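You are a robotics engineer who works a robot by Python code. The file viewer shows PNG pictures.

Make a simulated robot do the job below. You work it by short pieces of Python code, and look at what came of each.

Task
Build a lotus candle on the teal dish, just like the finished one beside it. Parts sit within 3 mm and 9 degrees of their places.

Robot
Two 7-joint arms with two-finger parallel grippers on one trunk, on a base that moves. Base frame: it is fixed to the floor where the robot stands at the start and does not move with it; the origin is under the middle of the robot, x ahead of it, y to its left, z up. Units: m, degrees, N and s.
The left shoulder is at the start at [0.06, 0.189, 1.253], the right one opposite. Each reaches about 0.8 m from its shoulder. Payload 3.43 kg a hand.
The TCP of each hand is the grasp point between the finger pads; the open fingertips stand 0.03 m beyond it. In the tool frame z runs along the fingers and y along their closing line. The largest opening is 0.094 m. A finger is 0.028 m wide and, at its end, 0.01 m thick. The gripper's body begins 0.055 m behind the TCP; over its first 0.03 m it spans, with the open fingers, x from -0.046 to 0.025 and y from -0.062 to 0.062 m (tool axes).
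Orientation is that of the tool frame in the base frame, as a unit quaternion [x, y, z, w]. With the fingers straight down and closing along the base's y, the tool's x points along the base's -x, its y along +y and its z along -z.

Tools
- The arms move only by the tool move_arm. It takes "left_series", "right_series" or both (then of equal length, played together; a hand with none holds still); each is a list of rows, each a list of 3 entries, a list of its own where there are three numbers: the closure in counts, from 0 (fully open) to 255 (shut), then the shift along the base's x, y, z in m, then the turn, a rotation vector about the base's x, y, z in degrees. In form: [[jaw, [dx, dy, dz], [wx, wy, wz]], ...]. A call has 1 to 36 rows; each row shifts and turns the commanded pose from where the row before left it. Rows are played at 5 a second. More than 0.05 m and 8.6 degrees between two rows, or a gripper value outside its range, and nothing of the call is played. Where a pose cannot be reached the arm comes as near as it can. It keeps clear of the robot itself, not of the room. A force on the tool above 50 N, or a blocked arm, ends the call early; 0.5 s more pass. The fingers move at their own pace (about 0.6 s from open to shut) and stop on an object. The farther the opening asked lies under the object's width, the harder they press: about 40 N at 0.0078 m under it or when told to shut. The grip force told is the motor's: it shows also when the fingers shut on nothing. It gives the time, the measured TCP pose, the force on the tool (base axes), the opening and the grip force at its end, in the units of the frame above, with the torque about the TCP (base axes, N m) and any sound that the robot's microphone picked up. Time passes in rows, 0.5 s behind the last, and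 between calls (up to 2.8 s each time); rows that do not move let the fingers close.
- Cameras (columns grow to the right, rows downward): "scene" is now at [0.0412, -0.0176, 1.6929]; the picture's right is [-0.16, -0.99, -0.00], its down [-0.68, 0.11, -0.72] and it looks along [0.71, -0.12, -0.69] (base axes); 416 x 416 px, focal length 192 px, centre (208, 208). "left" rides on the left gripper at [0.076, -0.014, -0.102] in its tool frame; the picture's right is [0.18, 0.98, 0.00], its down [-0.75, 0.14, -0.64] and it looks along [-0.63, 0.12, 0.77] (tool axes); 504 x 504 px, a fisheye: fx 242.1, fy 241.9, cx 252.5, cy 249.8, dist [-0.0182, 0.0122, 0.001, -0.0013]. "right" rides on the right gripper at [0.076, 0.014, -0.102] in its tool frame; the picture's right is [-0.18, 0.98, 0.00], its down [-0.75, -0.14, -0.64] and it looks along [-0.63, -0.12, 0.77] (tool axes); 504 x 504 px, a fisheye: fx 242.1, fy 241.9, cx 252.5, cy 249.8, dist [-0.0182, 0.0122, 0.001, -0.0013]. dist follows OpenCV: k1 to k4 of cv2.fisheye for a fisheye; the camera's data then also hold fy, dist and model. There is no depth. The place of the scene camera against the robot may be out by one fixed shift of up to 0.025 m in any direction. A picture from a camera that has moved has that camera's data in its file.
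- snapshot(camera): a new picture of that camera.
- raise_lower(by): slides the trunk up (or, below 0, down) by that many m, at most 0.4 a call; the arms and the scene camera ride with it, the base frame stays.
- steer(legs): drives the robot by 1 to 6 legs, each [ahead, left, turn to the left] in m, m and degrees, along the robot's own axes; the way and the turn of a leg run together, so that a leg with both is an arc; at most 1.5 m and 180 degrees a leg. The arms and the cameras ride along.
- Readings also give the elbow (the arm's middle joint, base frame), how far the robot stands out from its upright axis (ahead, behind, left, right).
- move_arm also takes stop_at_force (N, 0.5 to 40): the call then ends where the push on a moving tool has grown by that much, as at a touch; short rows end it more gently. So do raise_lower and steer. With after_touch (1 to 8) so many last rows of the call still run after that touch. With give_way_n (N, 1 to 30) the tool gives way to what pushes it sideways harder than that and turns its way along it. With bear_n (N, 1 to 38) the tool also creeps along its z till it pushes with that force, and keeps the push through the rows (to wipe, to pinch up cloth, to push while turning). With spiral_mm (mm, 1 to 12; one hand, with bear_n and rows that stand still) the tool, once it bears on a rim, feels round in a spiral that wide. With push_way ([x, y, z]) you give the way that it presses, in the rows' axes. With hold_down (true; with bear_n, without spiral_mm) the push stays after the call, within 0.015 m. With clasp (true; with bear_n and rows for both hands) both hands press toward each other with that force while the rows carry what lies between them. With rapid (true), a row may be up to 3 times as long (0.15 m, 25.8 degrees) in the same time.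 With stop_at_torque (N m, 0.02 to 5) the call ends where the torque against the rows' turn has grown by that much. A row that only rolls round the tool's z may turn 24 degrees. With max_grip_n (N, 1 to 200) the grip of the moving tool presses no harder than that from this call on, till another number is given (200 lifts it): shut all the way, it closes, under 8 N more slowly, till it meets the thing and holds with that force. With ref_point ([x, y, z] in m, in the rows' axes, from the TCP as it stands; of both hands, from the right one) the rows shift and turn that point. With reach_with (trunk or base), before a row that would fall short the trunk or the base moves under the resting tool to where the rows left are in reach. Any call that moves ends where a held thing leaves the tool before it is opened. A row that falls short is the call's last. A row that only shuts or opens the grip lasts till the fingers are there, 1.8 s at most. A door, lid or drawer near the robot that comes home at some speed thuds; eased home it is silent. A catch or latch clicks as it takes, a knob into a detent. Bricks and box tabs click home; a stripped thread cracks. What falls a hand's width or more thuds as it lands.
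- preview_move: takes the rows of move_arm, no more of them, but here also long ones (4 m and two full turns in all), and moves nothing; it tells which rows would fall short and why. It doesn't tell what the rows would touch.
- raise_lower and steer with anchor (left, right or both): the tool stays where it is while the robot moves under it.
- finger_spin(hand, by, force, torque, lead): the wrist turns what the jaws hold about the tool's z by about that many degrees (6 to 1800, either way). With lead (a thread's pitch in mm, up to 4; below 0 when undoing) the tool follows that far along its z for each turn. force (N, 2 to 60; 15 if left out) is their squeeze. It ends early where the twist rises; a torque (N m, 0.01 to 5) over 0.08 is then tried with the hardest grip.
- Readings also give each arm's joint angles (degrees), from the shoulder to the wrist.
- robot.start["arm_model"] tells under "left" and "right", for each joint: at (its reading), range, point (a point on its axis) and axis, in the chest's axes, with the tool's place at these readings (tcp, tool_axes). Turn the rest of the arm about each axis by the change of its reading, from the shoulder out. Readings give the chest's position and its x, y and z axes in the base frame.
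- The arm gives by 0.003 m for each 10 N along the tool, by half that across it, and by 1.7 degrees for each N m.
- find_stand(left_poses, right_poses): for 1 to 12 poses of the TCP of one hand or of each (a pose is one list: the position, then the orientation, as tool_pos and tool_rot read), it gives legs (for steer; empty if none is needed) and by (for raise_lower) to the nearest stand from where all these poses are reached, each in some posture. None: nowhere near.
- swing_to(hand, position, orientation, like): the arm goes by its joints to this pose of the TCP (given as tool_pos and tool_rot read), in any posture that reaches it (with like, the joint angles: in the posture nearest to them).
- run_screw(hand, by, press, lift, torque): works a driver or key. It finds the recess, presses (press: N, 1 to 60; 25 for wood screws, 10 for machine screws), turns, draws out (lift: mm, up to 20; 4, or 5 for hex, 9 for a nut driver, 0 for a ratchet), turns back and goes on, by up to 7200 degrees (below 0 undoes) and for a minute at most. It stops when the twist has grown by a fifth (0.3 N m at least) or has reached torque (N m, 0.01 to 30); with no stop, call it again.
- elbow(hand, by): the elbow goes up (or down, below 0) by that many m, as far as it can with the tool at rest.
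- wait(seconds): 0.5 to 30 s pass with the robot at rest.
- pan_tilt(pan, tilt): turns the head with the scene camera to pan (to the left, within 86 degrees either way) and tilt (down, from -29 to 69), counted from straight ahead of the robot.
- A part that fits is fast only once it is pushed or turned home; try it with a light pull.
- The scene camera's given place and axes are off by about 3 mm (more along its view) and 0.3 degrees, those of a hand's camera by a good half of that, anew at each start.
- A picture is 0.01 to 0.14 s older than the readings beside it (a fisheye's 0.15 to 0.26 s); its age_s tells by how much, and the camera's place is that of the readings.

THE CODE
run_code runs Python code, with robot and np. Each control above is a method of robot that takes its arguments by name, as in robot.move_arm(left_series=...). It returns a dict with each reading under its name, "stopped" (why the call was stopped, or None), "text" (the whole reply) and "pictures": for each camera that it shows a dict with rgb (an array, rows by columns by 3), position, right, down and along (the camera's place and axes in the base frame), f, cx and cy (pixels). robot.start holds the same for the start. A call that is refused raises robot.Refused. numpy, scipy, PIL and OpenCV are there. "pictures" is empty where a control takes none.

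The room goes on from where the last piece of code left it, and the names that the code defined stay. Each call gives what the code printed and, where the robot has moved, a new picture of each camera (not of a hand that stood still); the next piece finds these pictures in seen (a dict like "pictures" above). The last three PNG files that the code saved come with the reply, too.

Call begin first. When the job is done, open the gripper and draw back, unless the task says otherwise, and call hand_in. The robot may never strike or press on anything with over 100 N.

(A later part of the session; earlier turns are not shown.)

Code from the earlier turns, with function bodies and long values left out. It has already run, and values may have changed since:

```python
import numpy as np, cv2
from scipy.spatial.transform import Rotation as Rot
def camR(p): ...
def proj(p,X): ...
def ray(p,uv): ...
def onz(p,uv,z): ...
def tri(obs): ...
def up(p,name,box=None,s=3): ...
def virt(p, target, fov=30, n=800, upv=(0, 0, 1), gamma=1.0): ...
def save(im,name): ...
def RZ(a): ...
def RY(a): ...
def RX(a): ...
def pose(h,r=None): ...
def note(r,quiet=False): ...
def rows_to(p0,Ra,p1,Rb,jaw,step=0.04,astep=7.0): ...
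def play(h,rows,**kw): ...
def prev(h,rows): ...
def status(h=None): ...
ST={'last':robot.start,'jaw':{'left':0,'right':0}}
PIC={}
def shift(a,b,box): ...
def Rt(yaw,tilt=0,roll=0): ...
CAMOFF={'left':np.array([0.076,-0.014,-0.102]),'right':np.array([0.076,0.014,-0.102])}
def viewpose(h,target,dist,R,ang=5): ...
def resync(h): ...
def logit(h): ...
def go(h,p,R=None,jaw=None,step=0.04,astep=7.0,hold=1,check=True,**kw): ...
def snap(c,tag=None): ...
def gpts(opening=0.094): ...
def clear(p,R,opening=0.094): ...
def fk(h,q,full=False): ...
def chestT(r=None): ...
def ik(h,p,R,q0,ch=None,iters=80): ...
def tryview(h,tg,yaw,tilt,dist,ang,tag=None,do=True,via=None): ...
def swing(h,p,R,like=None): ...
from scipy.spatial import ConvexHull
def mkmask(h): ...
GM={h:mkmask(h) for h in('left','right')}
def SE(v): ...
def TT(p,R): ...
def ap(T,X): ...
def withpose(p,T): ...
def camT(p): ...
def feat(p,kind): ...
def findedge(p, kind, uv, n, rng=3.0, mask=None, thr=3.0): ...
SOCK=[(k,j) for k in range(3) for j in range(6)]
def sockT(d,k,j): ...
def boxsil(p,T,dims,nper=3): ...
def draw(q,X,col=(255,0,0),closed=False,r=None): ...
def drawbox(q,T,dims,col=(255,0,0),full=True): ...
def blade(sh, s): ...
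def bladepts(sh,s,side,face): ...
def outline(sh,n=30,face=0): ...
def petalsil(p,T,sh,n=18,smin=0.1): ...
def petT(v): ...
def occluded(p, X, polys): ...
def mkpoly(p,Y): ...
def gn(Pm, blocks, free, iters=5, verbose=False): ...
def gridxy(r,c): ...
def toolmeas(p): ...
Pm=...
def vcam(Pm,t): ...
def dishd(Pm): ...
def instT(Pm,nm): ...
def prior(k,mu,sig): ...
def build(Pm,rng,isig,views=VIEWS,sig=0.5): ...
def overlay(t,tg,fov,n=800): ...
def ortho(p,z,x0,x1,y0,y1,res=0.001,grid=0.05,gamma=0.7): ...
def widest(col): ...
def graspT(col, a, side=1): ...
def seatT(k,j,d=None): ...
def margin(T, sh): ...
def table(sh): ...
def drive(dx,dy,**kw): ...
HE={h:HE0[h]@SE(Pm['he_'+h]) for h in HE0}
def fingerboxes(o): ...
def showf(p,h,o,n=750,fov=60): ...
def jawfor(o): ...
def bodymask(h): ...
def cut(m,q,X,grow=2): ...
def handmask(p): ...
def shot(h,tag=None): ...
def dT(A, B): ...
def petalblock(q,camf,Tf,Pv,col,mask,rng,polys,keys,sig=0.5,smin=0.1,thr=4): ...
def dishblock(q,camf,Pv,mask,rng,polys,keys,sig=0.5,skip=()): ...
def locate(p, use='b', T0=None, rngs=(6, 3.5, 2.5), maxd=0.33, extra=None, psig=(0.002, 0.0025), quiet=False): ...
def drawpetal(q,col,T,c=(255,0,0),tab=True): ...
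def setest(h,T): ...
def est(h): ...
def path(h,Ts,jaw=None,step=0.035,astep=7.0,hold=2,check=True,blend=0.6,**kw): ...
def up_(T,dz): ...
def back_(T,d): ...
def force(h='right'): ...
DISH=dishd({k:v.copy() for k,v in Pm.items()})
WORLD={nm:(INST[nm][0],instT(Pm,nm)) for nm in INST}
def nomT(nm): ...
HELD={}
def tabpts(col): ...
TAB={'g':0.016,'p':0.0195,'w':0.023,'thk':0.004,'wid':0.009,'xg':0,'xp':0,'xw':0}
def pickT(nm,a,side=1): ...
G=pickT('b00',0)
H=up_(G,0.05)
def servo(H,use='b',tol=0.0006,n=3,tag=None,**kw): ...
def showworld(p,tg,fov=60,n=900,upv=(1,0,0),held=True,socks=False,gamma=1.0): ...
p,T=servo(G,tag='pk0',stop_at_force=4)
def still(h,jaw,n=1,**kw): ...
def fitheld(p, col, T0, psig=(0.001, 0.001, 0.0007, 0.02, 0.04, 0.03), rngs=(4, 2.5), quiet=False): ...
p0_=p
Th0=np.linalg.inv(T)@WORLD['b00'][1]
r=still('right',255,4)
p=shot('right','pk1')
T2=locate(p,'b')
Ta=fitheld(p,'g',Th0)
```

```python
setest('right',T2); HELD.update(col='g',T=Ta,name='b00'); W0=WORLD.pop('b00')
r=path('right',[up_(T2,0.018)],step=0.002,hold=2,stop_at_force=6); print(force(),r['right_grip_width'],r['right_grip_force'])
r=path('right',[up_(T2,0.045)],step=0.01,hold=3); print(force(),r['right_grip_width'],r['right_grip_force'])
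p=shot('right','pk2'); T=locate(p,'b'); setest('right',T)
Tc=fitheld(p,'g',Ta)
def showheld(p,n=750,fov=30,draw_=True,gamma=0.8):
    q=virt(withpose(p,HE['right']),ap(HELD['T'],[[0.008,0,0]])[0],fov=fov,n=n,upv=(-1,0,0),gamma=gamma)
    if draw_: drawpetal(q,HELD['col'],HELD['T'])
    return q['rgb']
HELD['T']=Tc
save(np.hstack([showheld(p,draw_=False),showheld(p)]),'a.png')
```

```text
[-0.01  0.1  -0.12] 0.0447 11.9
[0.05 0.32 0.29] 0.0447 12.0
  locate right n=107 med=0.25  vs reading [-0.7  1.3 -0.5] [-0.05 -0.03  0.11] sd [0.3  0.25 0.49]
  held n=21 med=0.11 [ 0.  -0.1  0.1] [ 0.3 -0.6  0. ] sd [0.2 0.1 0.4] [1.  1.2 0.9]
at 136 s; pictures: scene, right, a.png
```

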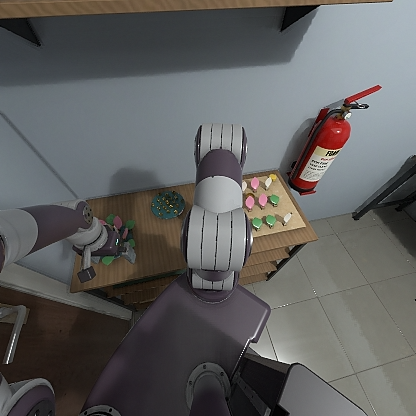

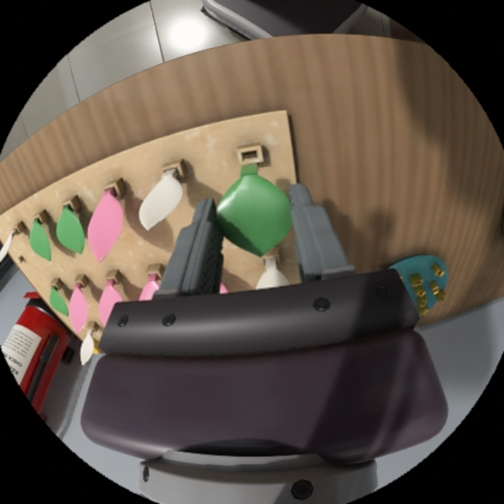

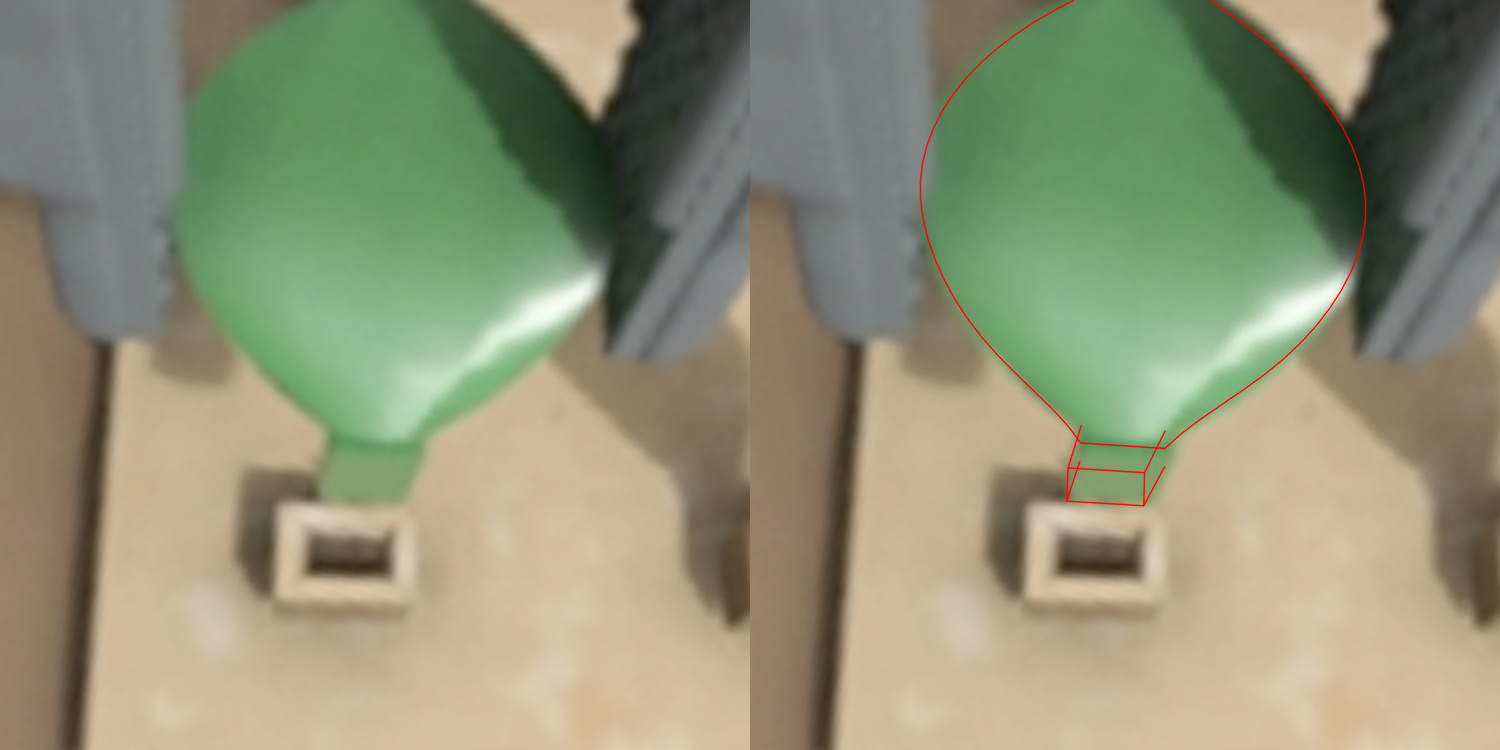

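```python
path('right',[up_(T,0.07),TT([0.58,-0.09,0.99],Rt(40,0))],hold=2)
tg=np.array([0.57,-0.09,0.96])
R=Rt(-50,50); pl=viewpose('left',tg,0.245,R,25); print(pl,pl+R@CAMOFF['left'])
print(ik('left',pl,R,ST['last']['left_joint angles']))
r=path('left',[TT(pl+[-0.02,0.02,0.02],Rt(-40,25)),TT(pl,R)],hold=3); print(r['left_joint angles'],r['right_joint angles'])
a=shot('left','I0L'); b=shot('right','I0R'); a['other']=b['T0']
def showL(a,n=750,fov=22,Tt=None,draw_=True):
    Tt=a['other'] if Tt is None else Tt; Tp=Tt@HELD['T']
    q=virt(withpose(a,a['T0']@HE['left']),ap(Tp,[[0.012,0,0.005]])[0],fov=fov,n=n,gamma=0.7)
    if draw_:
        drawpetal(q,HELD['col'],Tp)
        for bx in fingerboxes(ST['last']['right_grip_width'])[::2]:
            X=ap(Tt,bx); draw(q,X[:4],(255,255,0),True)
    return q['rgb']
save(np.hstack([showL(a,draw_=False),showL(a)]),'a.png')
```

```text
[0.5102 0.003  1.0161] [0.4179 0.0913 1.0234]
(array([ -46.676 ,   46.3774,   -3.0553,  104.2229,   98.9116,   35.1105, -136.1888]), np.float64(5.067993566025525e-08))
[-47.1, 44.3, 0.4, 103.2, 99.9, 35.0, -137.1] [37.7, 3.0, 43.5, 99.3, 0.6, 34.0, -33.9]
at 142 s; pictures: scene, right, left, a.png
```

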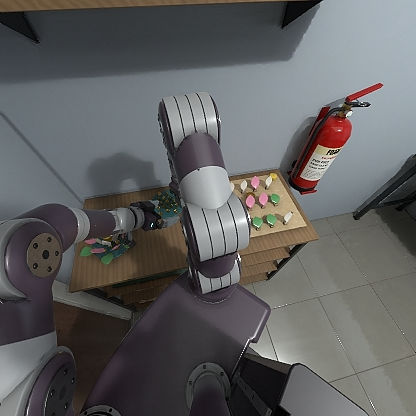

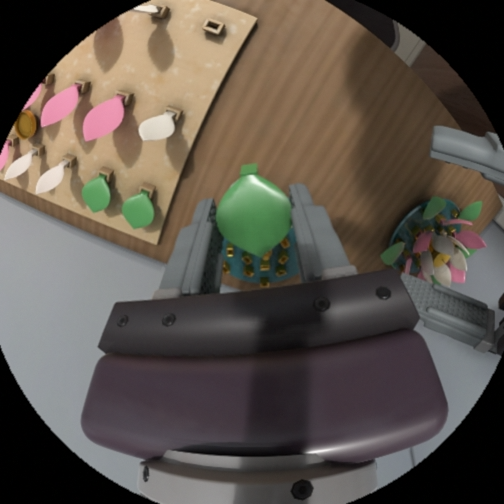

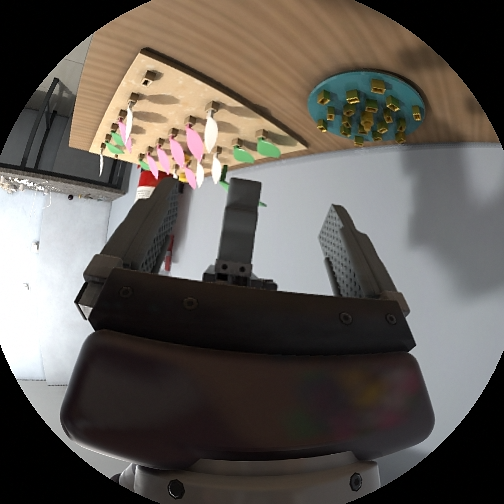

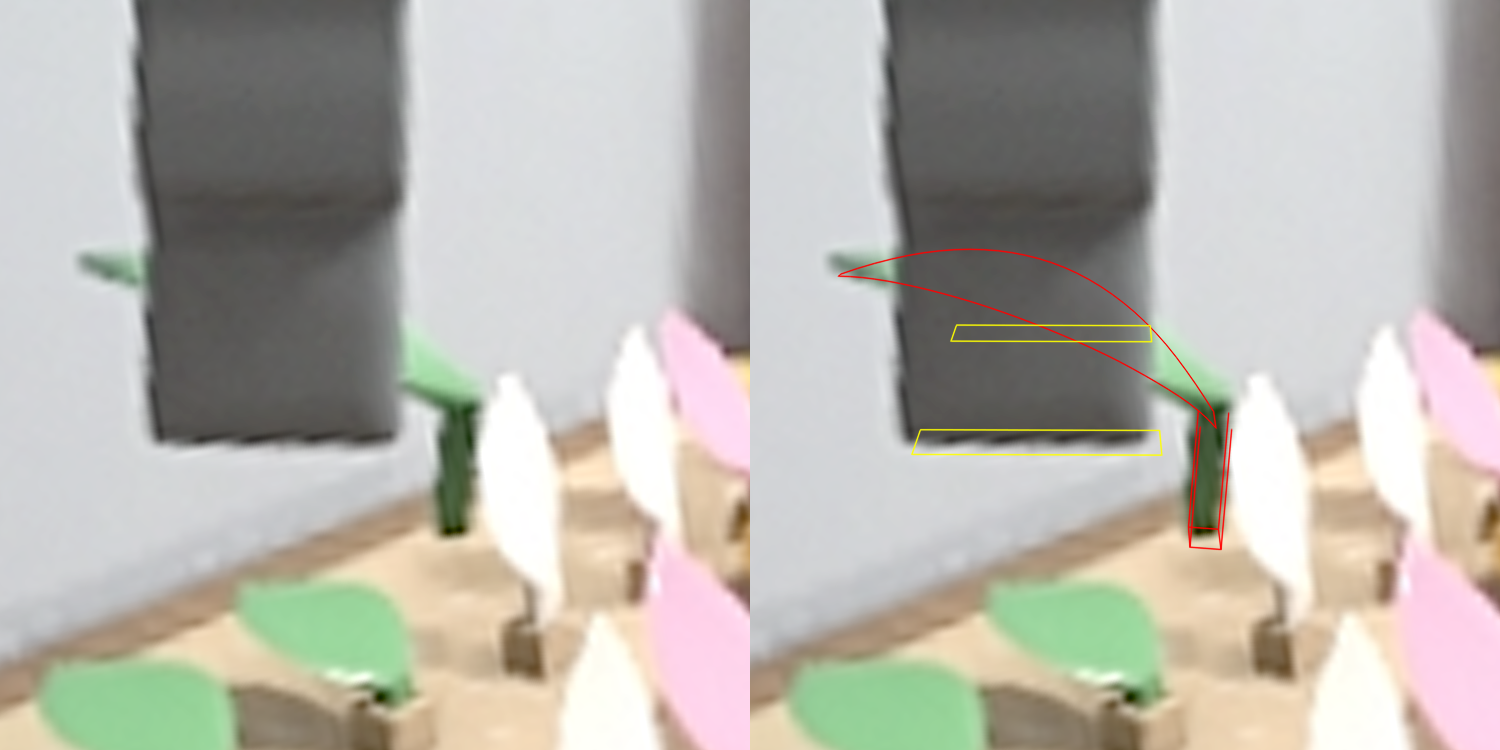

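```python
src8 = r'''
def tabbox(col,top=None):
    L=TAB[col] if top is None else top; t,w=TAB['thk']/2,TAB['wid']/2
    return np.array([[x,y,z] for z in(0,L) for x,y in((-t,-w),(t,-w),(t,w),(-t,w))])
def tabsil(q,B,col):
    Xl=tabbox(col,TAB[col]-0.003); uv=proj(q,ap(B,Xl)); hv=ConvexHull(uv).vertices; U=[];N=[]
    for a,b in zip(hv,np.roll(hv,-1)):
        if a>=4 and b>=4: continue
        e=uv[b]-uv[a]; L=np.linalg.norm(e)
        if L<3.5: continue
        m=int(np.clip((L-3)/1.3,1,9))
        for t in (np.linspace(2/L,1-2/L,m) if m>1 else [0.5]):
            U.append(Xl[a]*(1-t)+Xl[b]*t); N.append([e[1]/L,-e[0]/L])
    return np.array(U),np.array(N)
def fittab(p,col,B0,psig=(0.0012,0.001,0.0002,0.01,0.01,0.01),kind=None,quiet=False):
    kind=kind or col; q=withpose(p,HE['right']); q['F'+kind]=feat(p,kind); Pv={'h':np.zeros(6),'b':np.zeros(1)}
    Bf=lambda Pv:B0@SE(Pv['h'])
    for rng in(3.5,2.5,2):
        U,N=tabsil(q,Bf(Pv),col); e,ok,b=findedge(q,kind,proj(q,ap(Bf(Pv),U)),N,rng,None,2)
        if ok.sum()<5: print('fittab: nothing'); return B0
        U,N,e=U[ok],N[ok],e[ok]
        blk=(lambda Pv:(((proj(q,ap(Bf(Pv),U))-e)*N).sum(1)+Pv['b'][0])/0.4,['h','b'],1.5)
        sd=gn(Pv,[blk,prior('h',np.zeros(6),psig),prior('b',[0],[0.4])],['h','b'],3)
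    if not quiet: print('  tab n=%d med=%.2f'%(len(U),np.median(np.abs(blk[0](Pv)))*0.4),(Pv['h'][:3]*1e3).round(2),np.degrees(Pv['h'][3:]).round(1),'bias px',Pv['b'].round(2),'sd',(sd['h'][:3]*1e3).round(2))
    return Bf(Pv)
def drawtab(q,B,col,c=(255,255,0)):
    X=ap(B,tabbox(col)); draw(q,X[:4],c,True)
    for i in range(4): draw(q,X[[i,i+4]],c)
def showheld(p,n=700,fov=16,gamma=0.8,B=None):
    B=HELD['B'] if B is None else B
    q=virt(withpose(p,HE['right']),ap(B,[[0,0,0.008]])[0],fov=fov,n=n,upv=(-1,0,0),gamma=gamma); a=q['rgb'].copy()
    drawtab(q,B,HELD['col']); return np.hstack([a,q['rgb']])
def boardB(nm):
    g=Pm['grid']; a,b=int(nm[1]),int(nm[2])
    return TT([g[0],g[1],ZB],RZ(np.degrees(g[2])))@TT([g[3]*a-0.001,-g[4]*b,0],np.eye(3))
def seatB(k,j): return up_(sockT(DISH,k,j),-DISH['dims'][2])
'''
open('lib8.py','w').write(src8); exec(src8)
ZB=0.8103; TAB['wid']=0.010; TAB['xg']=-0.001
B0=np.linalg.inv(T2)@boardB('b00')
for t in('pk2','I0R'): B=fittab(PIC[t],'g',B0)
HELD['B']=B
path('left',[TT([0.40,0.12,1.05],Rt(-30,25))])
r=still('right',255,4,max_grip_n=25); print(r['right_grip_width'],r['right_grip_force'])
p=shot('right'); B2=fittab(p,'g',B0); fitheld(p,'g',HELD['T']); HELD['B']=B2
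save(showheld(p),'a.png')
```

```text
tab n=15 med=0.06 [0.89 0.25 0.01] [ 0.1 -0.  -0.1] bias px [-0.19] sd [0.18 0.14 0.2 ]
  tab n=15 med=0.11 [0.89 0.31 0.01] [ 0.2 -0.  -0.1] bias px [-0.04] sd [0.18 0.14 0.2 ]
0.0442 22.5
  tab n=15 med=0.07 [0.9  0.31 0.01] [ 0.1 -0.  -0.1] bias px [-0.04] sd [0.18 0.14 0.2 ]
  held n=19 med=0.10 [-0.2  0.   0.2] [-0.3 -1.5 -0.3] sd [0.2 0.1 0.5] [1.  1.3 0.9]
at 144 s; pictures: scene, left, a.png
```

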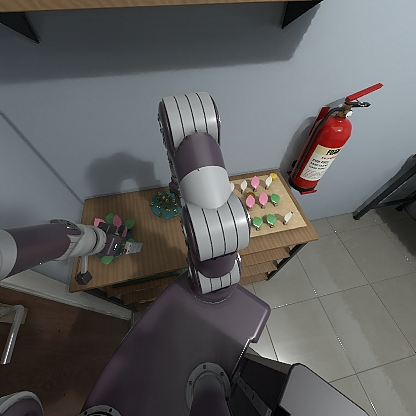

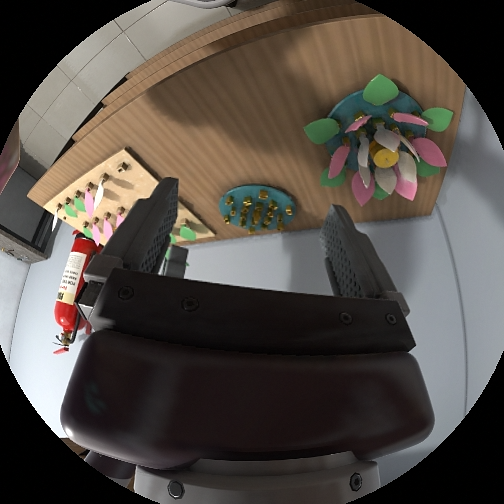

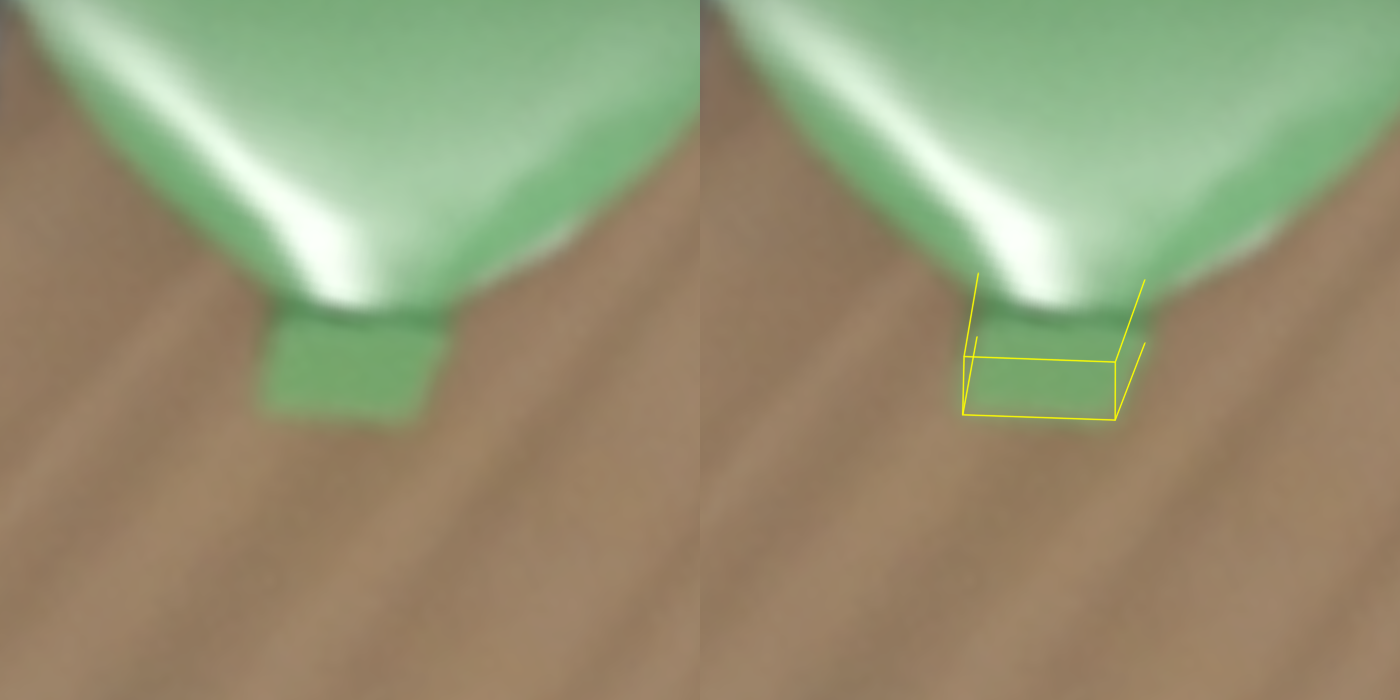

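```python
def hoverT(k,j,h): return up_(seatB(k,j),DISH['dims'][2]+h)@np.linalg.inv(HELD['B'])
def taberr(T,k,j):
    E=np.linalg.inv(up_(seatB(k,j),DISH['dims'][2]))@T@HELD['B']
    return (E[:3,3]*1e3).round(2),Rot.from_matrix(E[:3,:3]).as_rotvec(degrees=True).round(1)
def showsock(p,k,j,n=700,fov=18,gamma=0.7):
    S=sockT(DISH,k,j); q=virt(p['cam'],ap(S,[[0,0,0.002]])[0],fov=fov,n=n,upv=p['T'][:3,0]*-1,gamma=gamma); a=q['rgb'].copy()
    for kk,jj in SOCK:
        Sx=sockT(DISH,kk,jj)
        if np.linalg.norm(Sx[:3,3]-S[:3,3])<0.05: drawbox(q,Sx,DISH['dims'],full=False)
    if HELD.get('B') is not None and p['hand']=='right': drawtab(q,p['T']@HELD['B'],HELD['col'])
    return np.hstack([a,q['rgb']])
k,j=2,2
H=hoverT(k,j,0.05); print(H,clear(H[:3,3],H[:3,:3],0.045))
r=path('right',[TT([0.60,0.0,0.98],Rt(100,0)),H],hold=2); print(r['right_joint angles'])
p=shot('right'); T=locate(p,'d'); setest('right',T); print(taberr(T,k,j))
r=path('right',[hoverT(k,j,0.010)],step=0.01,hold=3,stop_at_force=4)
p=shot('right'); T=locate(p,'d'); setest('right',T); print(taberr(T,k,j))
save(showsock(p,k,j),'a.png')
```

```text
[[ 0.8707 -0.4905  0.0365  0.6196]
 [-0.4902 -0.8714 -0.0185  0.046 ]
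 [ 0.0409 -0.0018 -0.9992  0.9275]
 [ 0.      0.      0.      1.    ]] {'zmin': np.float64(0.897), 'wall': np.float64(0.098)}
[18.1, 23.7, 40.5, 82.1, -3.4, 32.3, -121.4]
  locate right n=267 med=0.38  vs reading [ 0.8 -1.1 -2.7] [ 0.12 -0.35 -0.13] sd [0.25 0.26 0.26]
(array([-1.16,  0.77, 48.03]), array([-0.3,  0.1, -0.2]))
  locate right n=272 med=0.32  vs reading [ 2.3 -0.9 -0.8] [ 0.13 -0.4   0.03] sd [0.15 0.16 0.23]
(array([-0.63,  0.3 ,  9.36]), array([-0.1,  0. ,  0.2]))
at 151 s; pictures: scene, right, a.png
```

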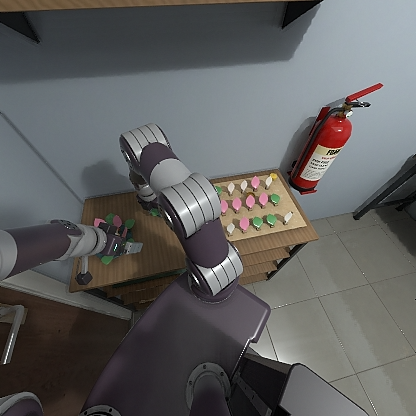

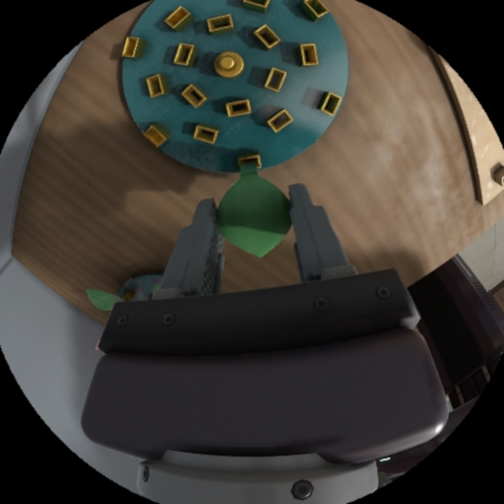

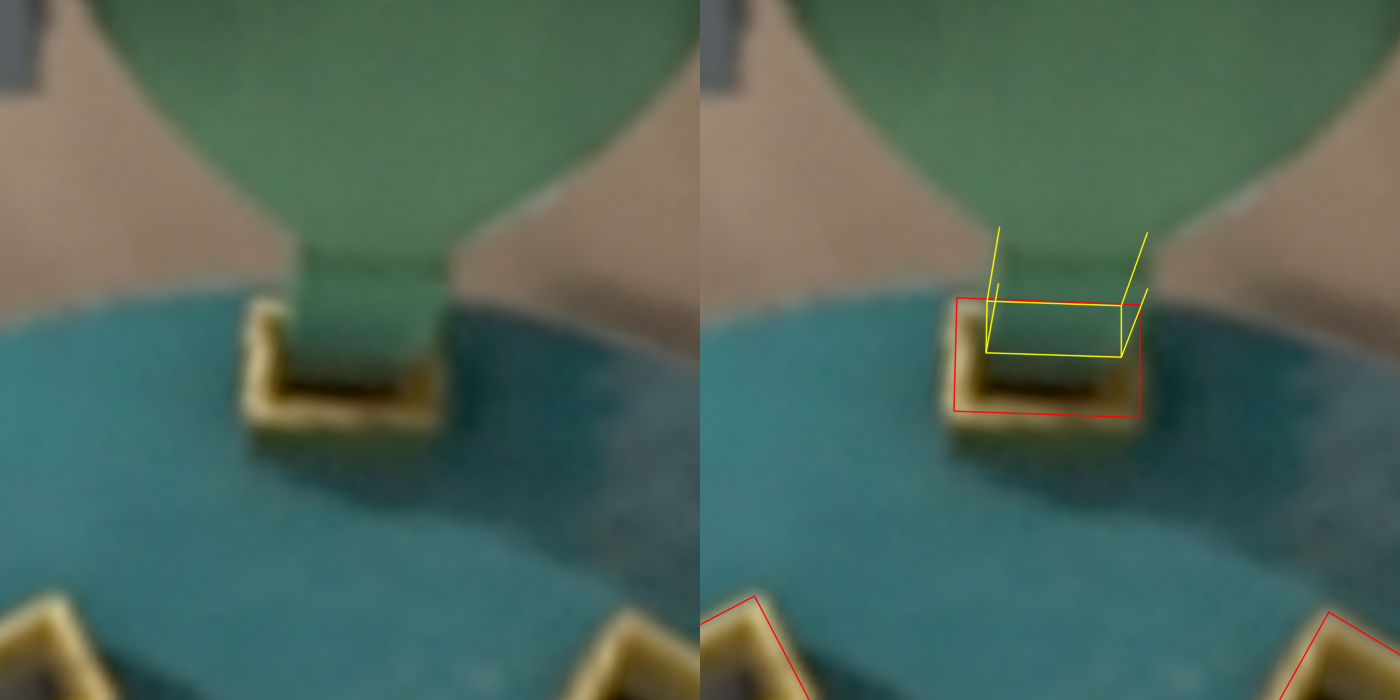

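```python
q=virt(p['cam'],(0.675,0.015,0.8275),fov=50,n=1300,upv=-p['T'][:3,0],gamma=0.7)
for kk,jj in SOCK: drawbox(q,sockT(DISH,kk,jj),DISH['dims'],full=True)
save(q,'a.png')
q=virt(vcam(Pm,'D3'),sockT(DISH,1,2)[:3,3],fov=25,n=1000,gamma=0.7)
for kk,jj in SOCK: drawbox(q,sockT(DISH,kk,jj),DISH['dims'],full=True)
save(q,'b.png')
```

```text
at 151 s; pictures: a.png, b.png
```

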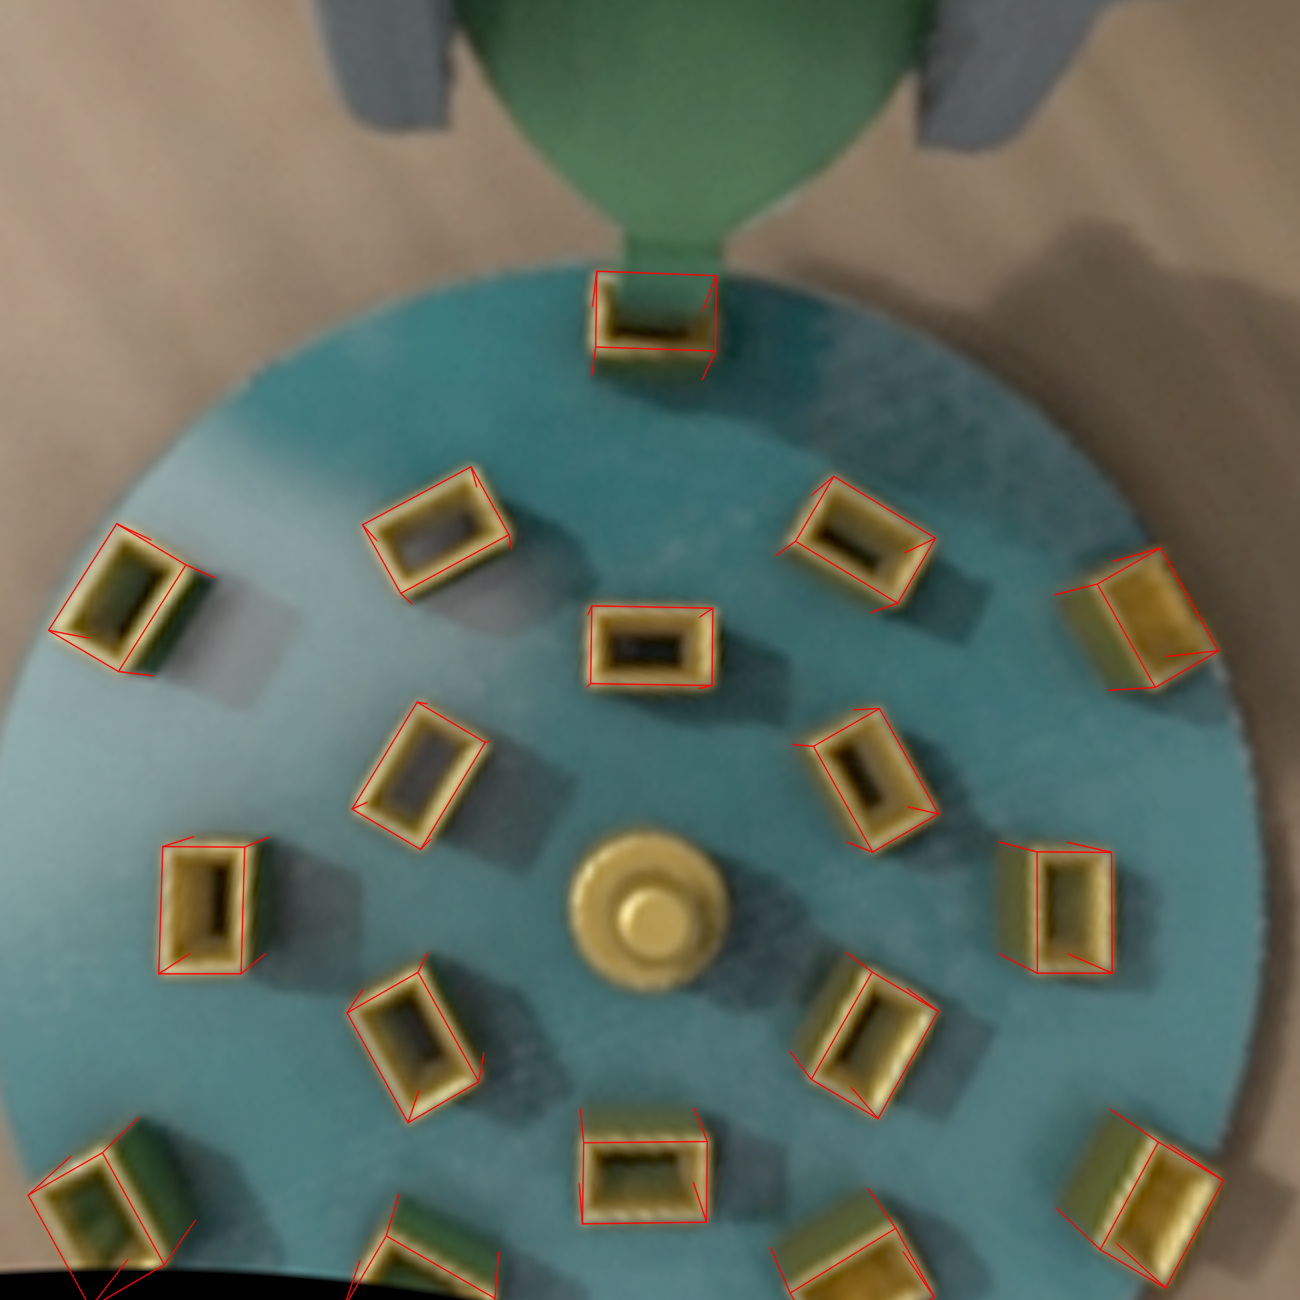

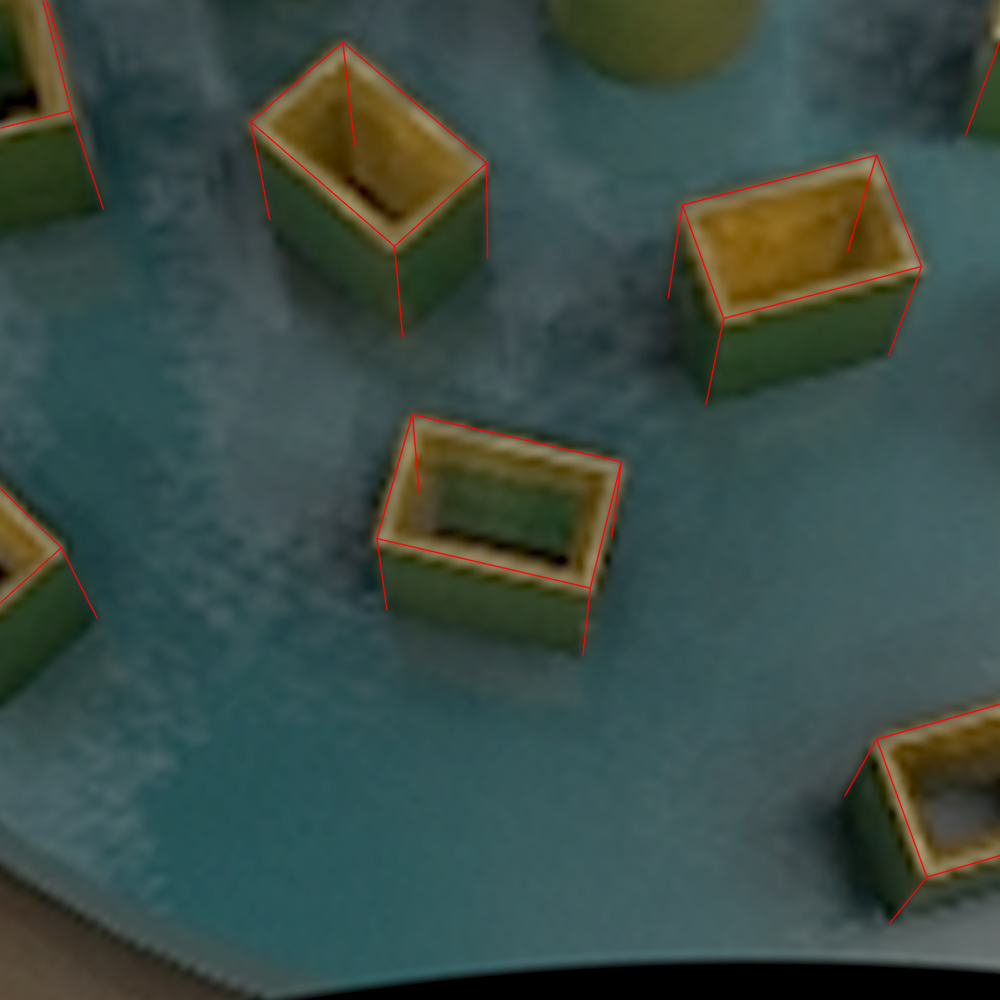

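```python
src9 = r'''
RIMU=[];RIMD=[]
for ax,s,ts in((0,1,(-.32,-.16,0,.16,.32)),(0,-1,(-.32,-.16,0,.16,.32)),(1,1,(-.22,0,.22)),(1,-1,(-.22,0,.22))):
    for t in ts:
        u=np.zeros(3); u[ax]=s*.5; u[1-ax]=t; d=np.zeros(3); d[ax]=s; RIMU.append(u); RIMD.append(d)
RIMU=np.array(RIMU);RIMD=np.array(RIMD)
def rimpts(d,dims,socks=SOCK):
    X=[];Tg=[];O=[]
    for k,j in socks:
        T=sockT(d,k,j); X.append(ap(T,RIMU*[dims[0],dims[1],0])); O.append(RIMD@T[:3,:3].T); Tg.append(np.cross(O[-1],[0,0,1]))
    return np.vstack(X),np.vstack(O),np.vstack(Tg)
def rimfind(q,X,O,Tg,rng,mask):
    uv=proj(q,X); t=proj(q,X+1e-3*Tg)-uv; t/=np.linalg.norm(t,axis=1,keepdims=True); N=np.c_[t[:,1],-t[:,0]]
    N*=np.sign(((proj(q,X+1e-3*O)-uv)*N).sum(1))[:,None]
    e,ok,b=findedge(q,'brass',uv,N,rng,mask,6); return e,N,ok
def dishblock(q,camf,Pv,mask,rng,polys,keys,sig=0.5,skip=()):
    X,O,Tg=rimpts(DISH,DISH['rim'][q['hand']],[s for s in SOCK if s not in skip])
    e,N,ok=rimfind(q,X,O,Tg,min(rng,3.5)*(0.75 if rng<3 else 1),mask); ok&=~occluded(q,X,polys)
    if ok.sum()<8: return None
    X,e,N=X[ok],e[ok],N[ok]
    return (lambda Pv:((proj(camf(Pv),X)-e)*N).sum(1)/sig,keys,1.2*max(1,rng/3))
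'''
open('lib9.py','w').write(src9); exec(src9)
PIC['H0']=p
vs=['D1','D2','D3','D4','R8','R9','H0']
base={t:(camT(vcam(Pm,t)) if t!='H0' else camT(p['cam'])) for t in vs}
Pv={'r':DISH['r'].copy(),'left':np.array([0.0098,0.015]),'right':np.array([0.0098,0.015])}
for t in vs: Pv[t]=np.zeros(6)
cf=lambda Pv,t: withpose(PIC[t],base[t]@SE(Pv[t]))
for rng in(2.5,1.8,1.8):
    B=[]
    for t in vs:
        h=PIC[t]['hand']; q=cf(Pv,t); q['Fbrass']=feat(PIC[t],'brass')
        X,O,Tg=rimpts(dict(DISH,r=Pv['r']),Pv[h]); e,N,ok=rimfind(q,X,O,Tg,rng,PIC[t].get('mask',GM[h]))
        B.append((lambda Pv,t=t,h=h,ok=ok,e=e,N=N:((proj(cf(Pv,t),rimpts(dict(DISH,r=Pv['r']),Pv[h])[0])-e)*N).sum(1)[ok]/0.4,[t,h,'r'],1.2))
    nb=len(B)
    sd=gn(Pv,B+[prior(t,np.zeros(6),[0.001]*3+[0.002]*3) for t in vs],list(Pv),3)
    print([np.median(np.abs(b[0](Pv))*0.4).round(2) for b in B])
for k_ in Pv: print(k_,(Pv[k_]*1e3).round(2))
DISH['r']=Pv['r'].copy(); DISH['rim']={h:Pv[h].copy() for h in('left','right')}; DISH['dims'][:2]=Pv['left']
T=locate(p,'d'); setest('right',T); print(taberr(T,k,j))
save(showsock(p,k,j),'a.png')
```

```text
[np.float64(0.18), np.float64(0.16), np.float64(0.2), np.float64(0.2), np.float64(0.21), np.float64(0.22), np.float64(0.11)]
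[np.float64(0.18), np.float64(0.16), np.float64(0.2), np.float64(0.21), np.float64(0.22), np.float64(0.23), np.float64(0.11)]
[np.float64(0.18), np.float64(0.16), np.float64(0.2), np.float64(0.21), np.float64(0.22), np.float64(0.23), np.float64(0.11)]
r [31.09 51.15 71.22]
left [10.03 15.27]
right [10.47 15.65]
D1 [-0.12  0.53  0.71  2.28 -0.11  0.24]
D2 [-0.2   0.92  0.57  3.13  0.92  0.09]
D3 [-0.15  0.42  0.65  1.28  0.32  0.16]
D4 [-0.13  0.56  0.69  2.01  0.28  0.2 ]
R8 [ 0.17  1.1   0.41  2.46 -0.31  0.23]
R9 [ 0.06  0.34  0.71  0.08 -0.06  0.91]
H0 [-0.31  0.32 -1.02 -1.6   1.05  0.9 ]
  locate right n=246 med=0.11  vs reading [ 2.9 -0.8  0.7] [ 0.06 -0.02  0.02] sd [0.15 0.16 0.21]
(array([-0.44,  0.15, 10.74]), array([ 0.1, -0.3,  0.2]))
at 151 s; pictures: a.png
```

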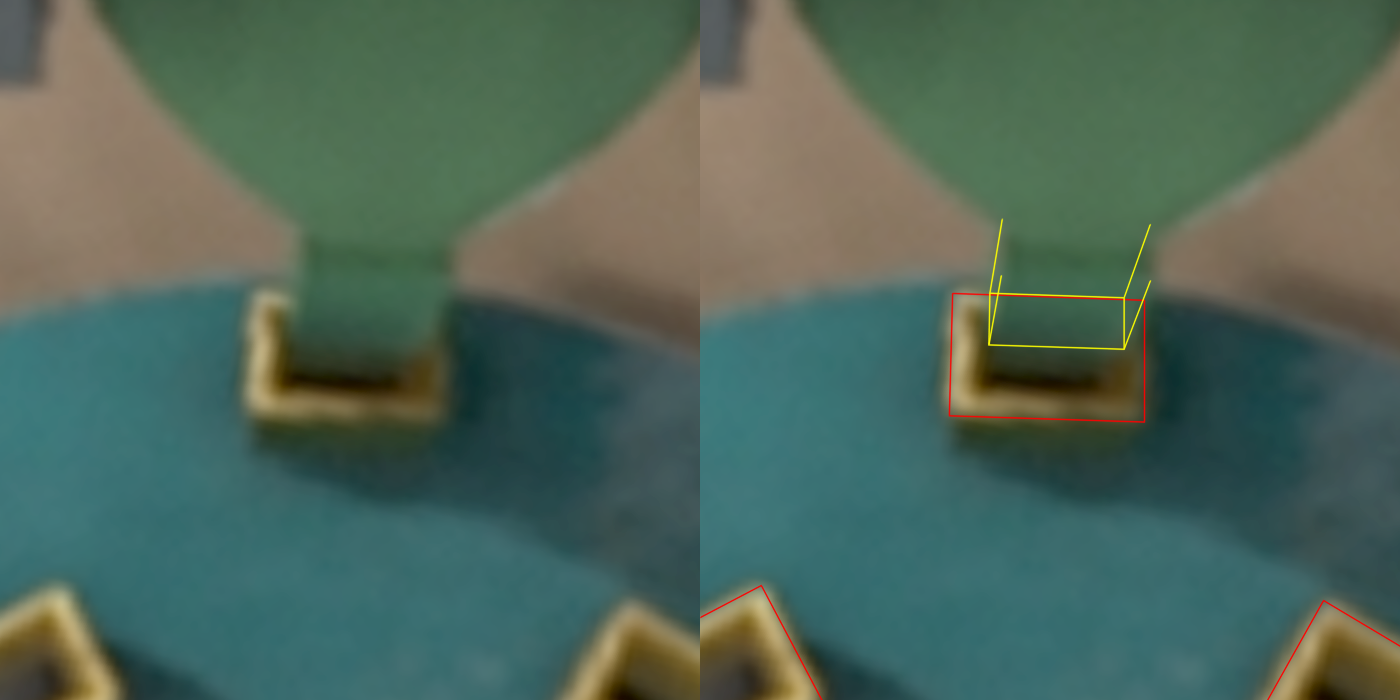

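```python
def look(k,j,tag=None,quiet=True):
    p=shot('right',tag); T=locate(p,'d',quiet=quiet,rngs=(4,2.5)); setest('right',T); e=taberr(T,k,j); print('  tab at',*e,'F',force().round(1)); return p,T,e[0]
def align(k,j,h,tol=(0.7,0.6),n=4):
    for i in range(n):
        r=path('right',[hoverT(k,j,h)],step=0.003,hold=3,stop_at_force=3)
        p,T,e=look(k,j)
        if r.get('stopped') or (abs(e[0])<tol[0] and abs(e[1])<tol[1]): break
    return p,T,e
p,T,e=align(k,j,0.003)
a=showsock(p,k,j,n=500)
r=path('right',[hoverT(k,j,-0.005)],step=0.001,hold=3,stop_at_force=3)
p,T,e=look(k,j); fitheld(p,'g',HELD['T'])
save(np.vstack([a,showsock(p,k,j,n=500)]),'a.png')
```

```text
tab at [ 1.26 -1.06  4.01] [ 0.1 -0.3  0.2] F [0.3 0.5 0.1]
  tab at [-0.89  0.08  3.77] [-0.1  0.1 -0.3] F [ 0.1  0.2 -0.1]
  tab at [-0.08 -0.16  2.54] [-0.   0.1  0.2] F [-0.2  0.3 -0.3]
STOPPED: stopped in row 6 (right hand): the force on the tool changed by as much as was asked; the commanded pose now lies on the row's line, as far along as the tool got
  tab at [-0.72 -0.1  -2.58] [0.  0.1 0.2] F [-1.  -0.7 -0.4]
  held n=20 med=0.09 [-0.  -0.2 -0. ] [ 0.2 -1.9  0.3] sd [0.2 0.1 0.4] [1.  1.2 0.9]
at 156 s; pictures: scene, right, a.png
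```

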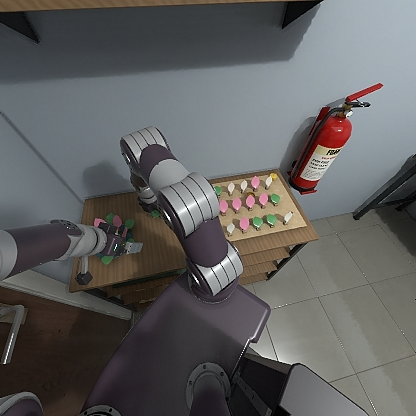

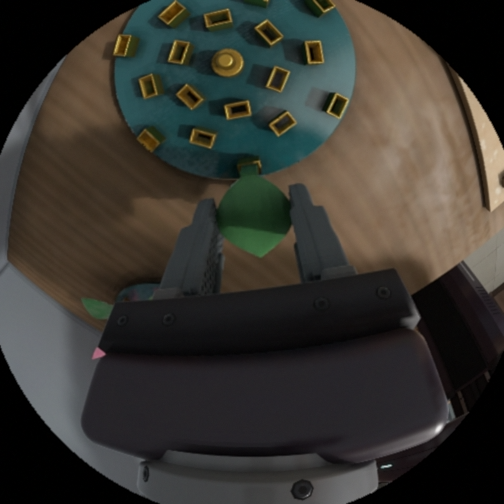

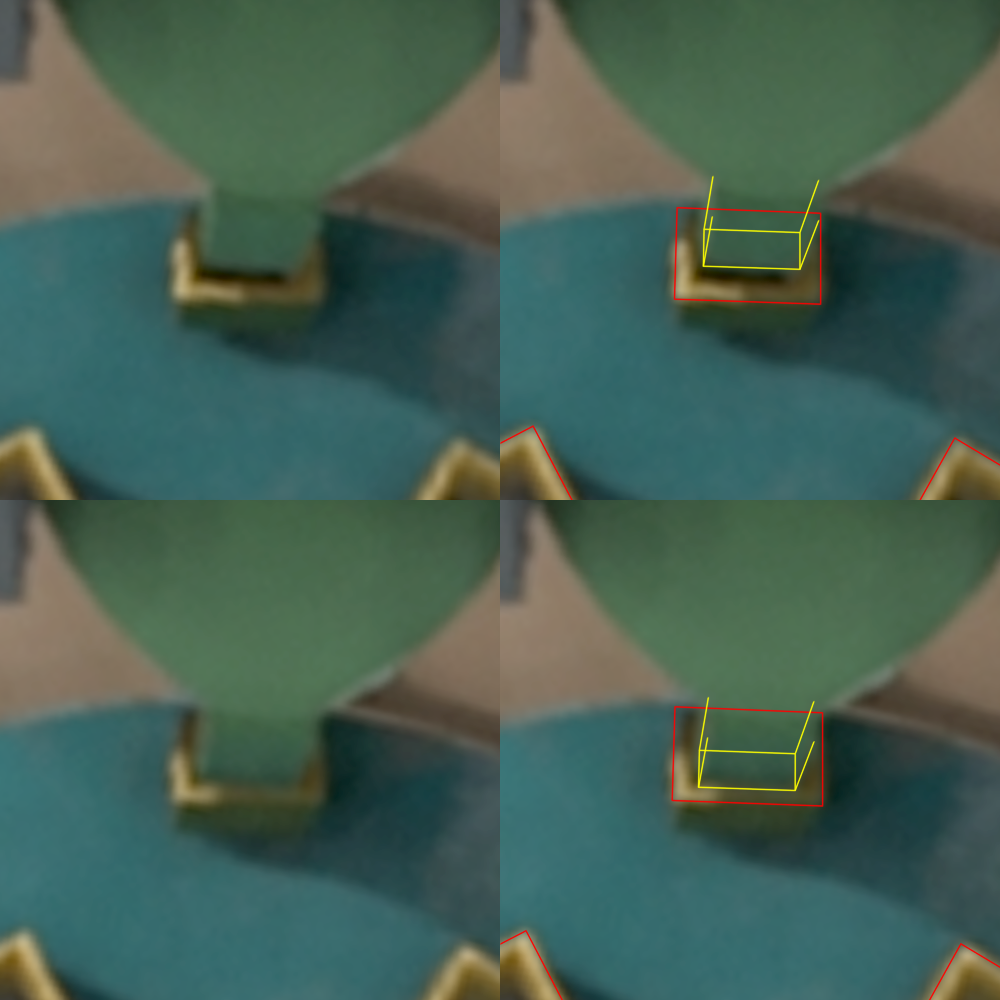

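```python
print(r['text'])
r=path('right',[hoverT(k,j,-0.002)],step=0.001,hold=4)
p,T,e=look(k,j)
r=path('right',[hoverT(k,j,-0.008)],step=0.0007,hold=4,stop_at_force=5)
p,T,e=look(k,j); fitheld(p,'g',HELD['T']); print(r['right_contact_force'],r['right_wrist_torque'])
save(showsock(p,k,j,n=600),'a.png')
```

```text
clock: 156.1
left_tool_pos: [0.402, 0.122, 1.0505]
left_tool_rot: [0.255, 0.942, -0.059, 0.21]
left_contact_force: [0.4, -0.4, 0.5]
left_wrist_torque: [0.01, 0.0, 0.02]
left_grip_width: 0.0941
left_grip_force: 0.0
left_joint angles: [-40.4, 25.9, -6.5, 125.3, 45.7, 19.7, -75.8]
left_elbow: [0.1394, 0.1538, 1.4373]
right_tool_pos: [0.6187, 0.0459, 0.8739]
right_tool_rot: [0.967, -0.252, 0.021, 0.005]
right_contact_force: [-1.0, -0.7, -0.4]
right_wrist_torque: [0.02, 0.04, 0.0]
right_grip_width: 0.0442
right_grip_force: 22.4
right_joint angles: [18.0, 30.9, 42.7, 78.6, -4.3, 26.4, -120.4]
right_elbow: [0.4699, -0.0202, 1.3067]
right joints allow a turn about the tool's z of: [290.0, -50.0]
trunk travel left (down, up): [-0.728, 0.262]
robot x, y, heading: [0.0751, -0.0345, 44.6]
stands out: [0.497, 0.262, 0.28, 0.42]
chest position: [0.078, -0.0372, 1.1571]
chest axes: [[0.7131, 0.7011, -0.0014], [-0.7011, 0.7131, 0.001], [0.0017, 0.0003, 1.0]]
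head pan, tilt: [-55.0, 54.9]
stopped in row 6 (right hand): the force on the tool changed by as much as was asked; the commanded pose now lies on the row's line, as far along as the tool got
  tab at [ 0.79  0.08 -0.81] [ 0.   0.  -0.3] F [ 0.1  0.3 -0. ]
  tab at [ 0.08 -0.21 -9.03] [ 0.  -0.1  0.2] F [-0.6  1.1  0.5]
  held n=20 med=0.15 [-0.1 -0.2  0. ] [ 0.1 -1.9  0.4] sd [0.2 0.1 0.4] [1.  1.2 0.9]
[-1.1, 2.0, 0.0] [0.03, 0.05, 0.01]
at 160 s; pictures: scene, right, a.png
```

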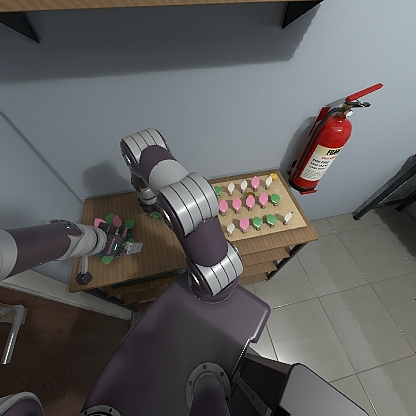

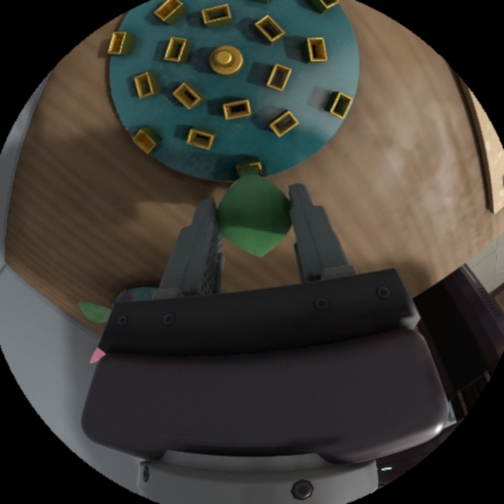

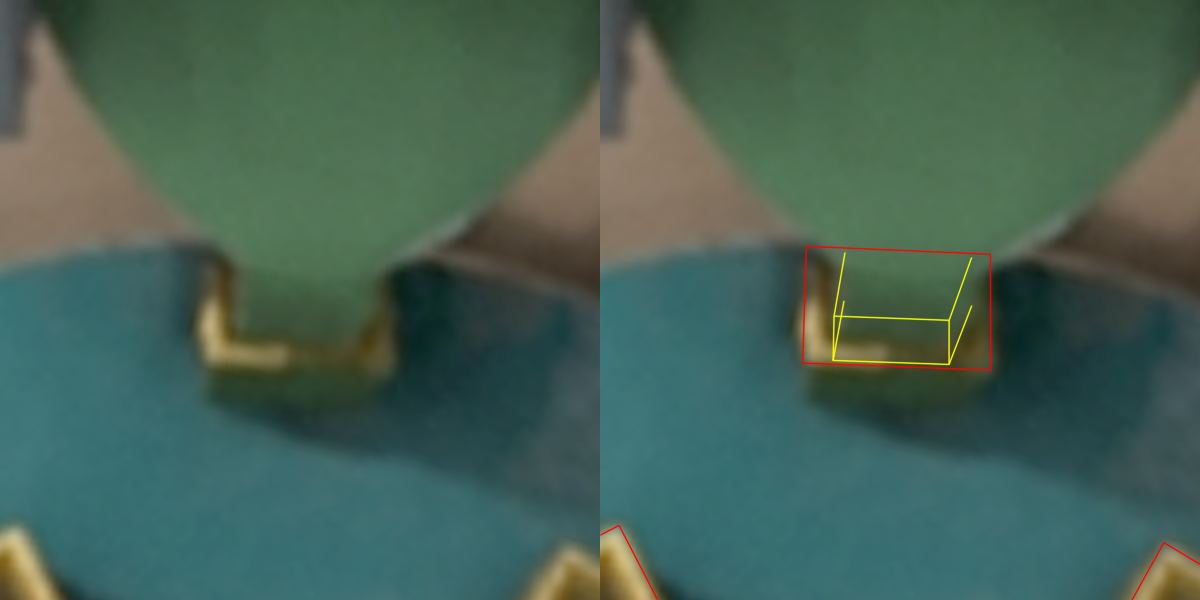

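```python
r=path('right',[hoverT(k,j,-0.016)],step=0.0006,hold=4,stop_at_force=4)
p,T,e=look(k,j,quiet=False); fitheld(p,'g',HELD['T']); print(r['right_contact_force'],r['right_wrist_torque'])
save(showsock(p,k,j,n=600),'a.png')
```

```text
STOPPED: stopped in row 7 (right hand): the force on the tool changed by as much as was asked; the commanded pose now lies on the row's line, as far along as the tool got
  locate right n=221 med=0.19  vs reading [2.2 0.1 0.9] [-0.01 -0.03  0.03] sd [0.1  0.12 0.2 ]
  tab at [  0.02  -0.35 -11.75] [ 0.1 -0.2  0.3] F [-2.   0.8  0.6]
  held n=20 med=0.15 [ 0.1 -0.1 -0.1] [ 0.2 -1.7 -0. ] sd [0.2 0.1 0.4] [1.  1.2 0.9]
[-2.0, 0.8, 0.6] [0.03, 0.1, 0.01]
at 162 s; pictures: scene, a.png
```

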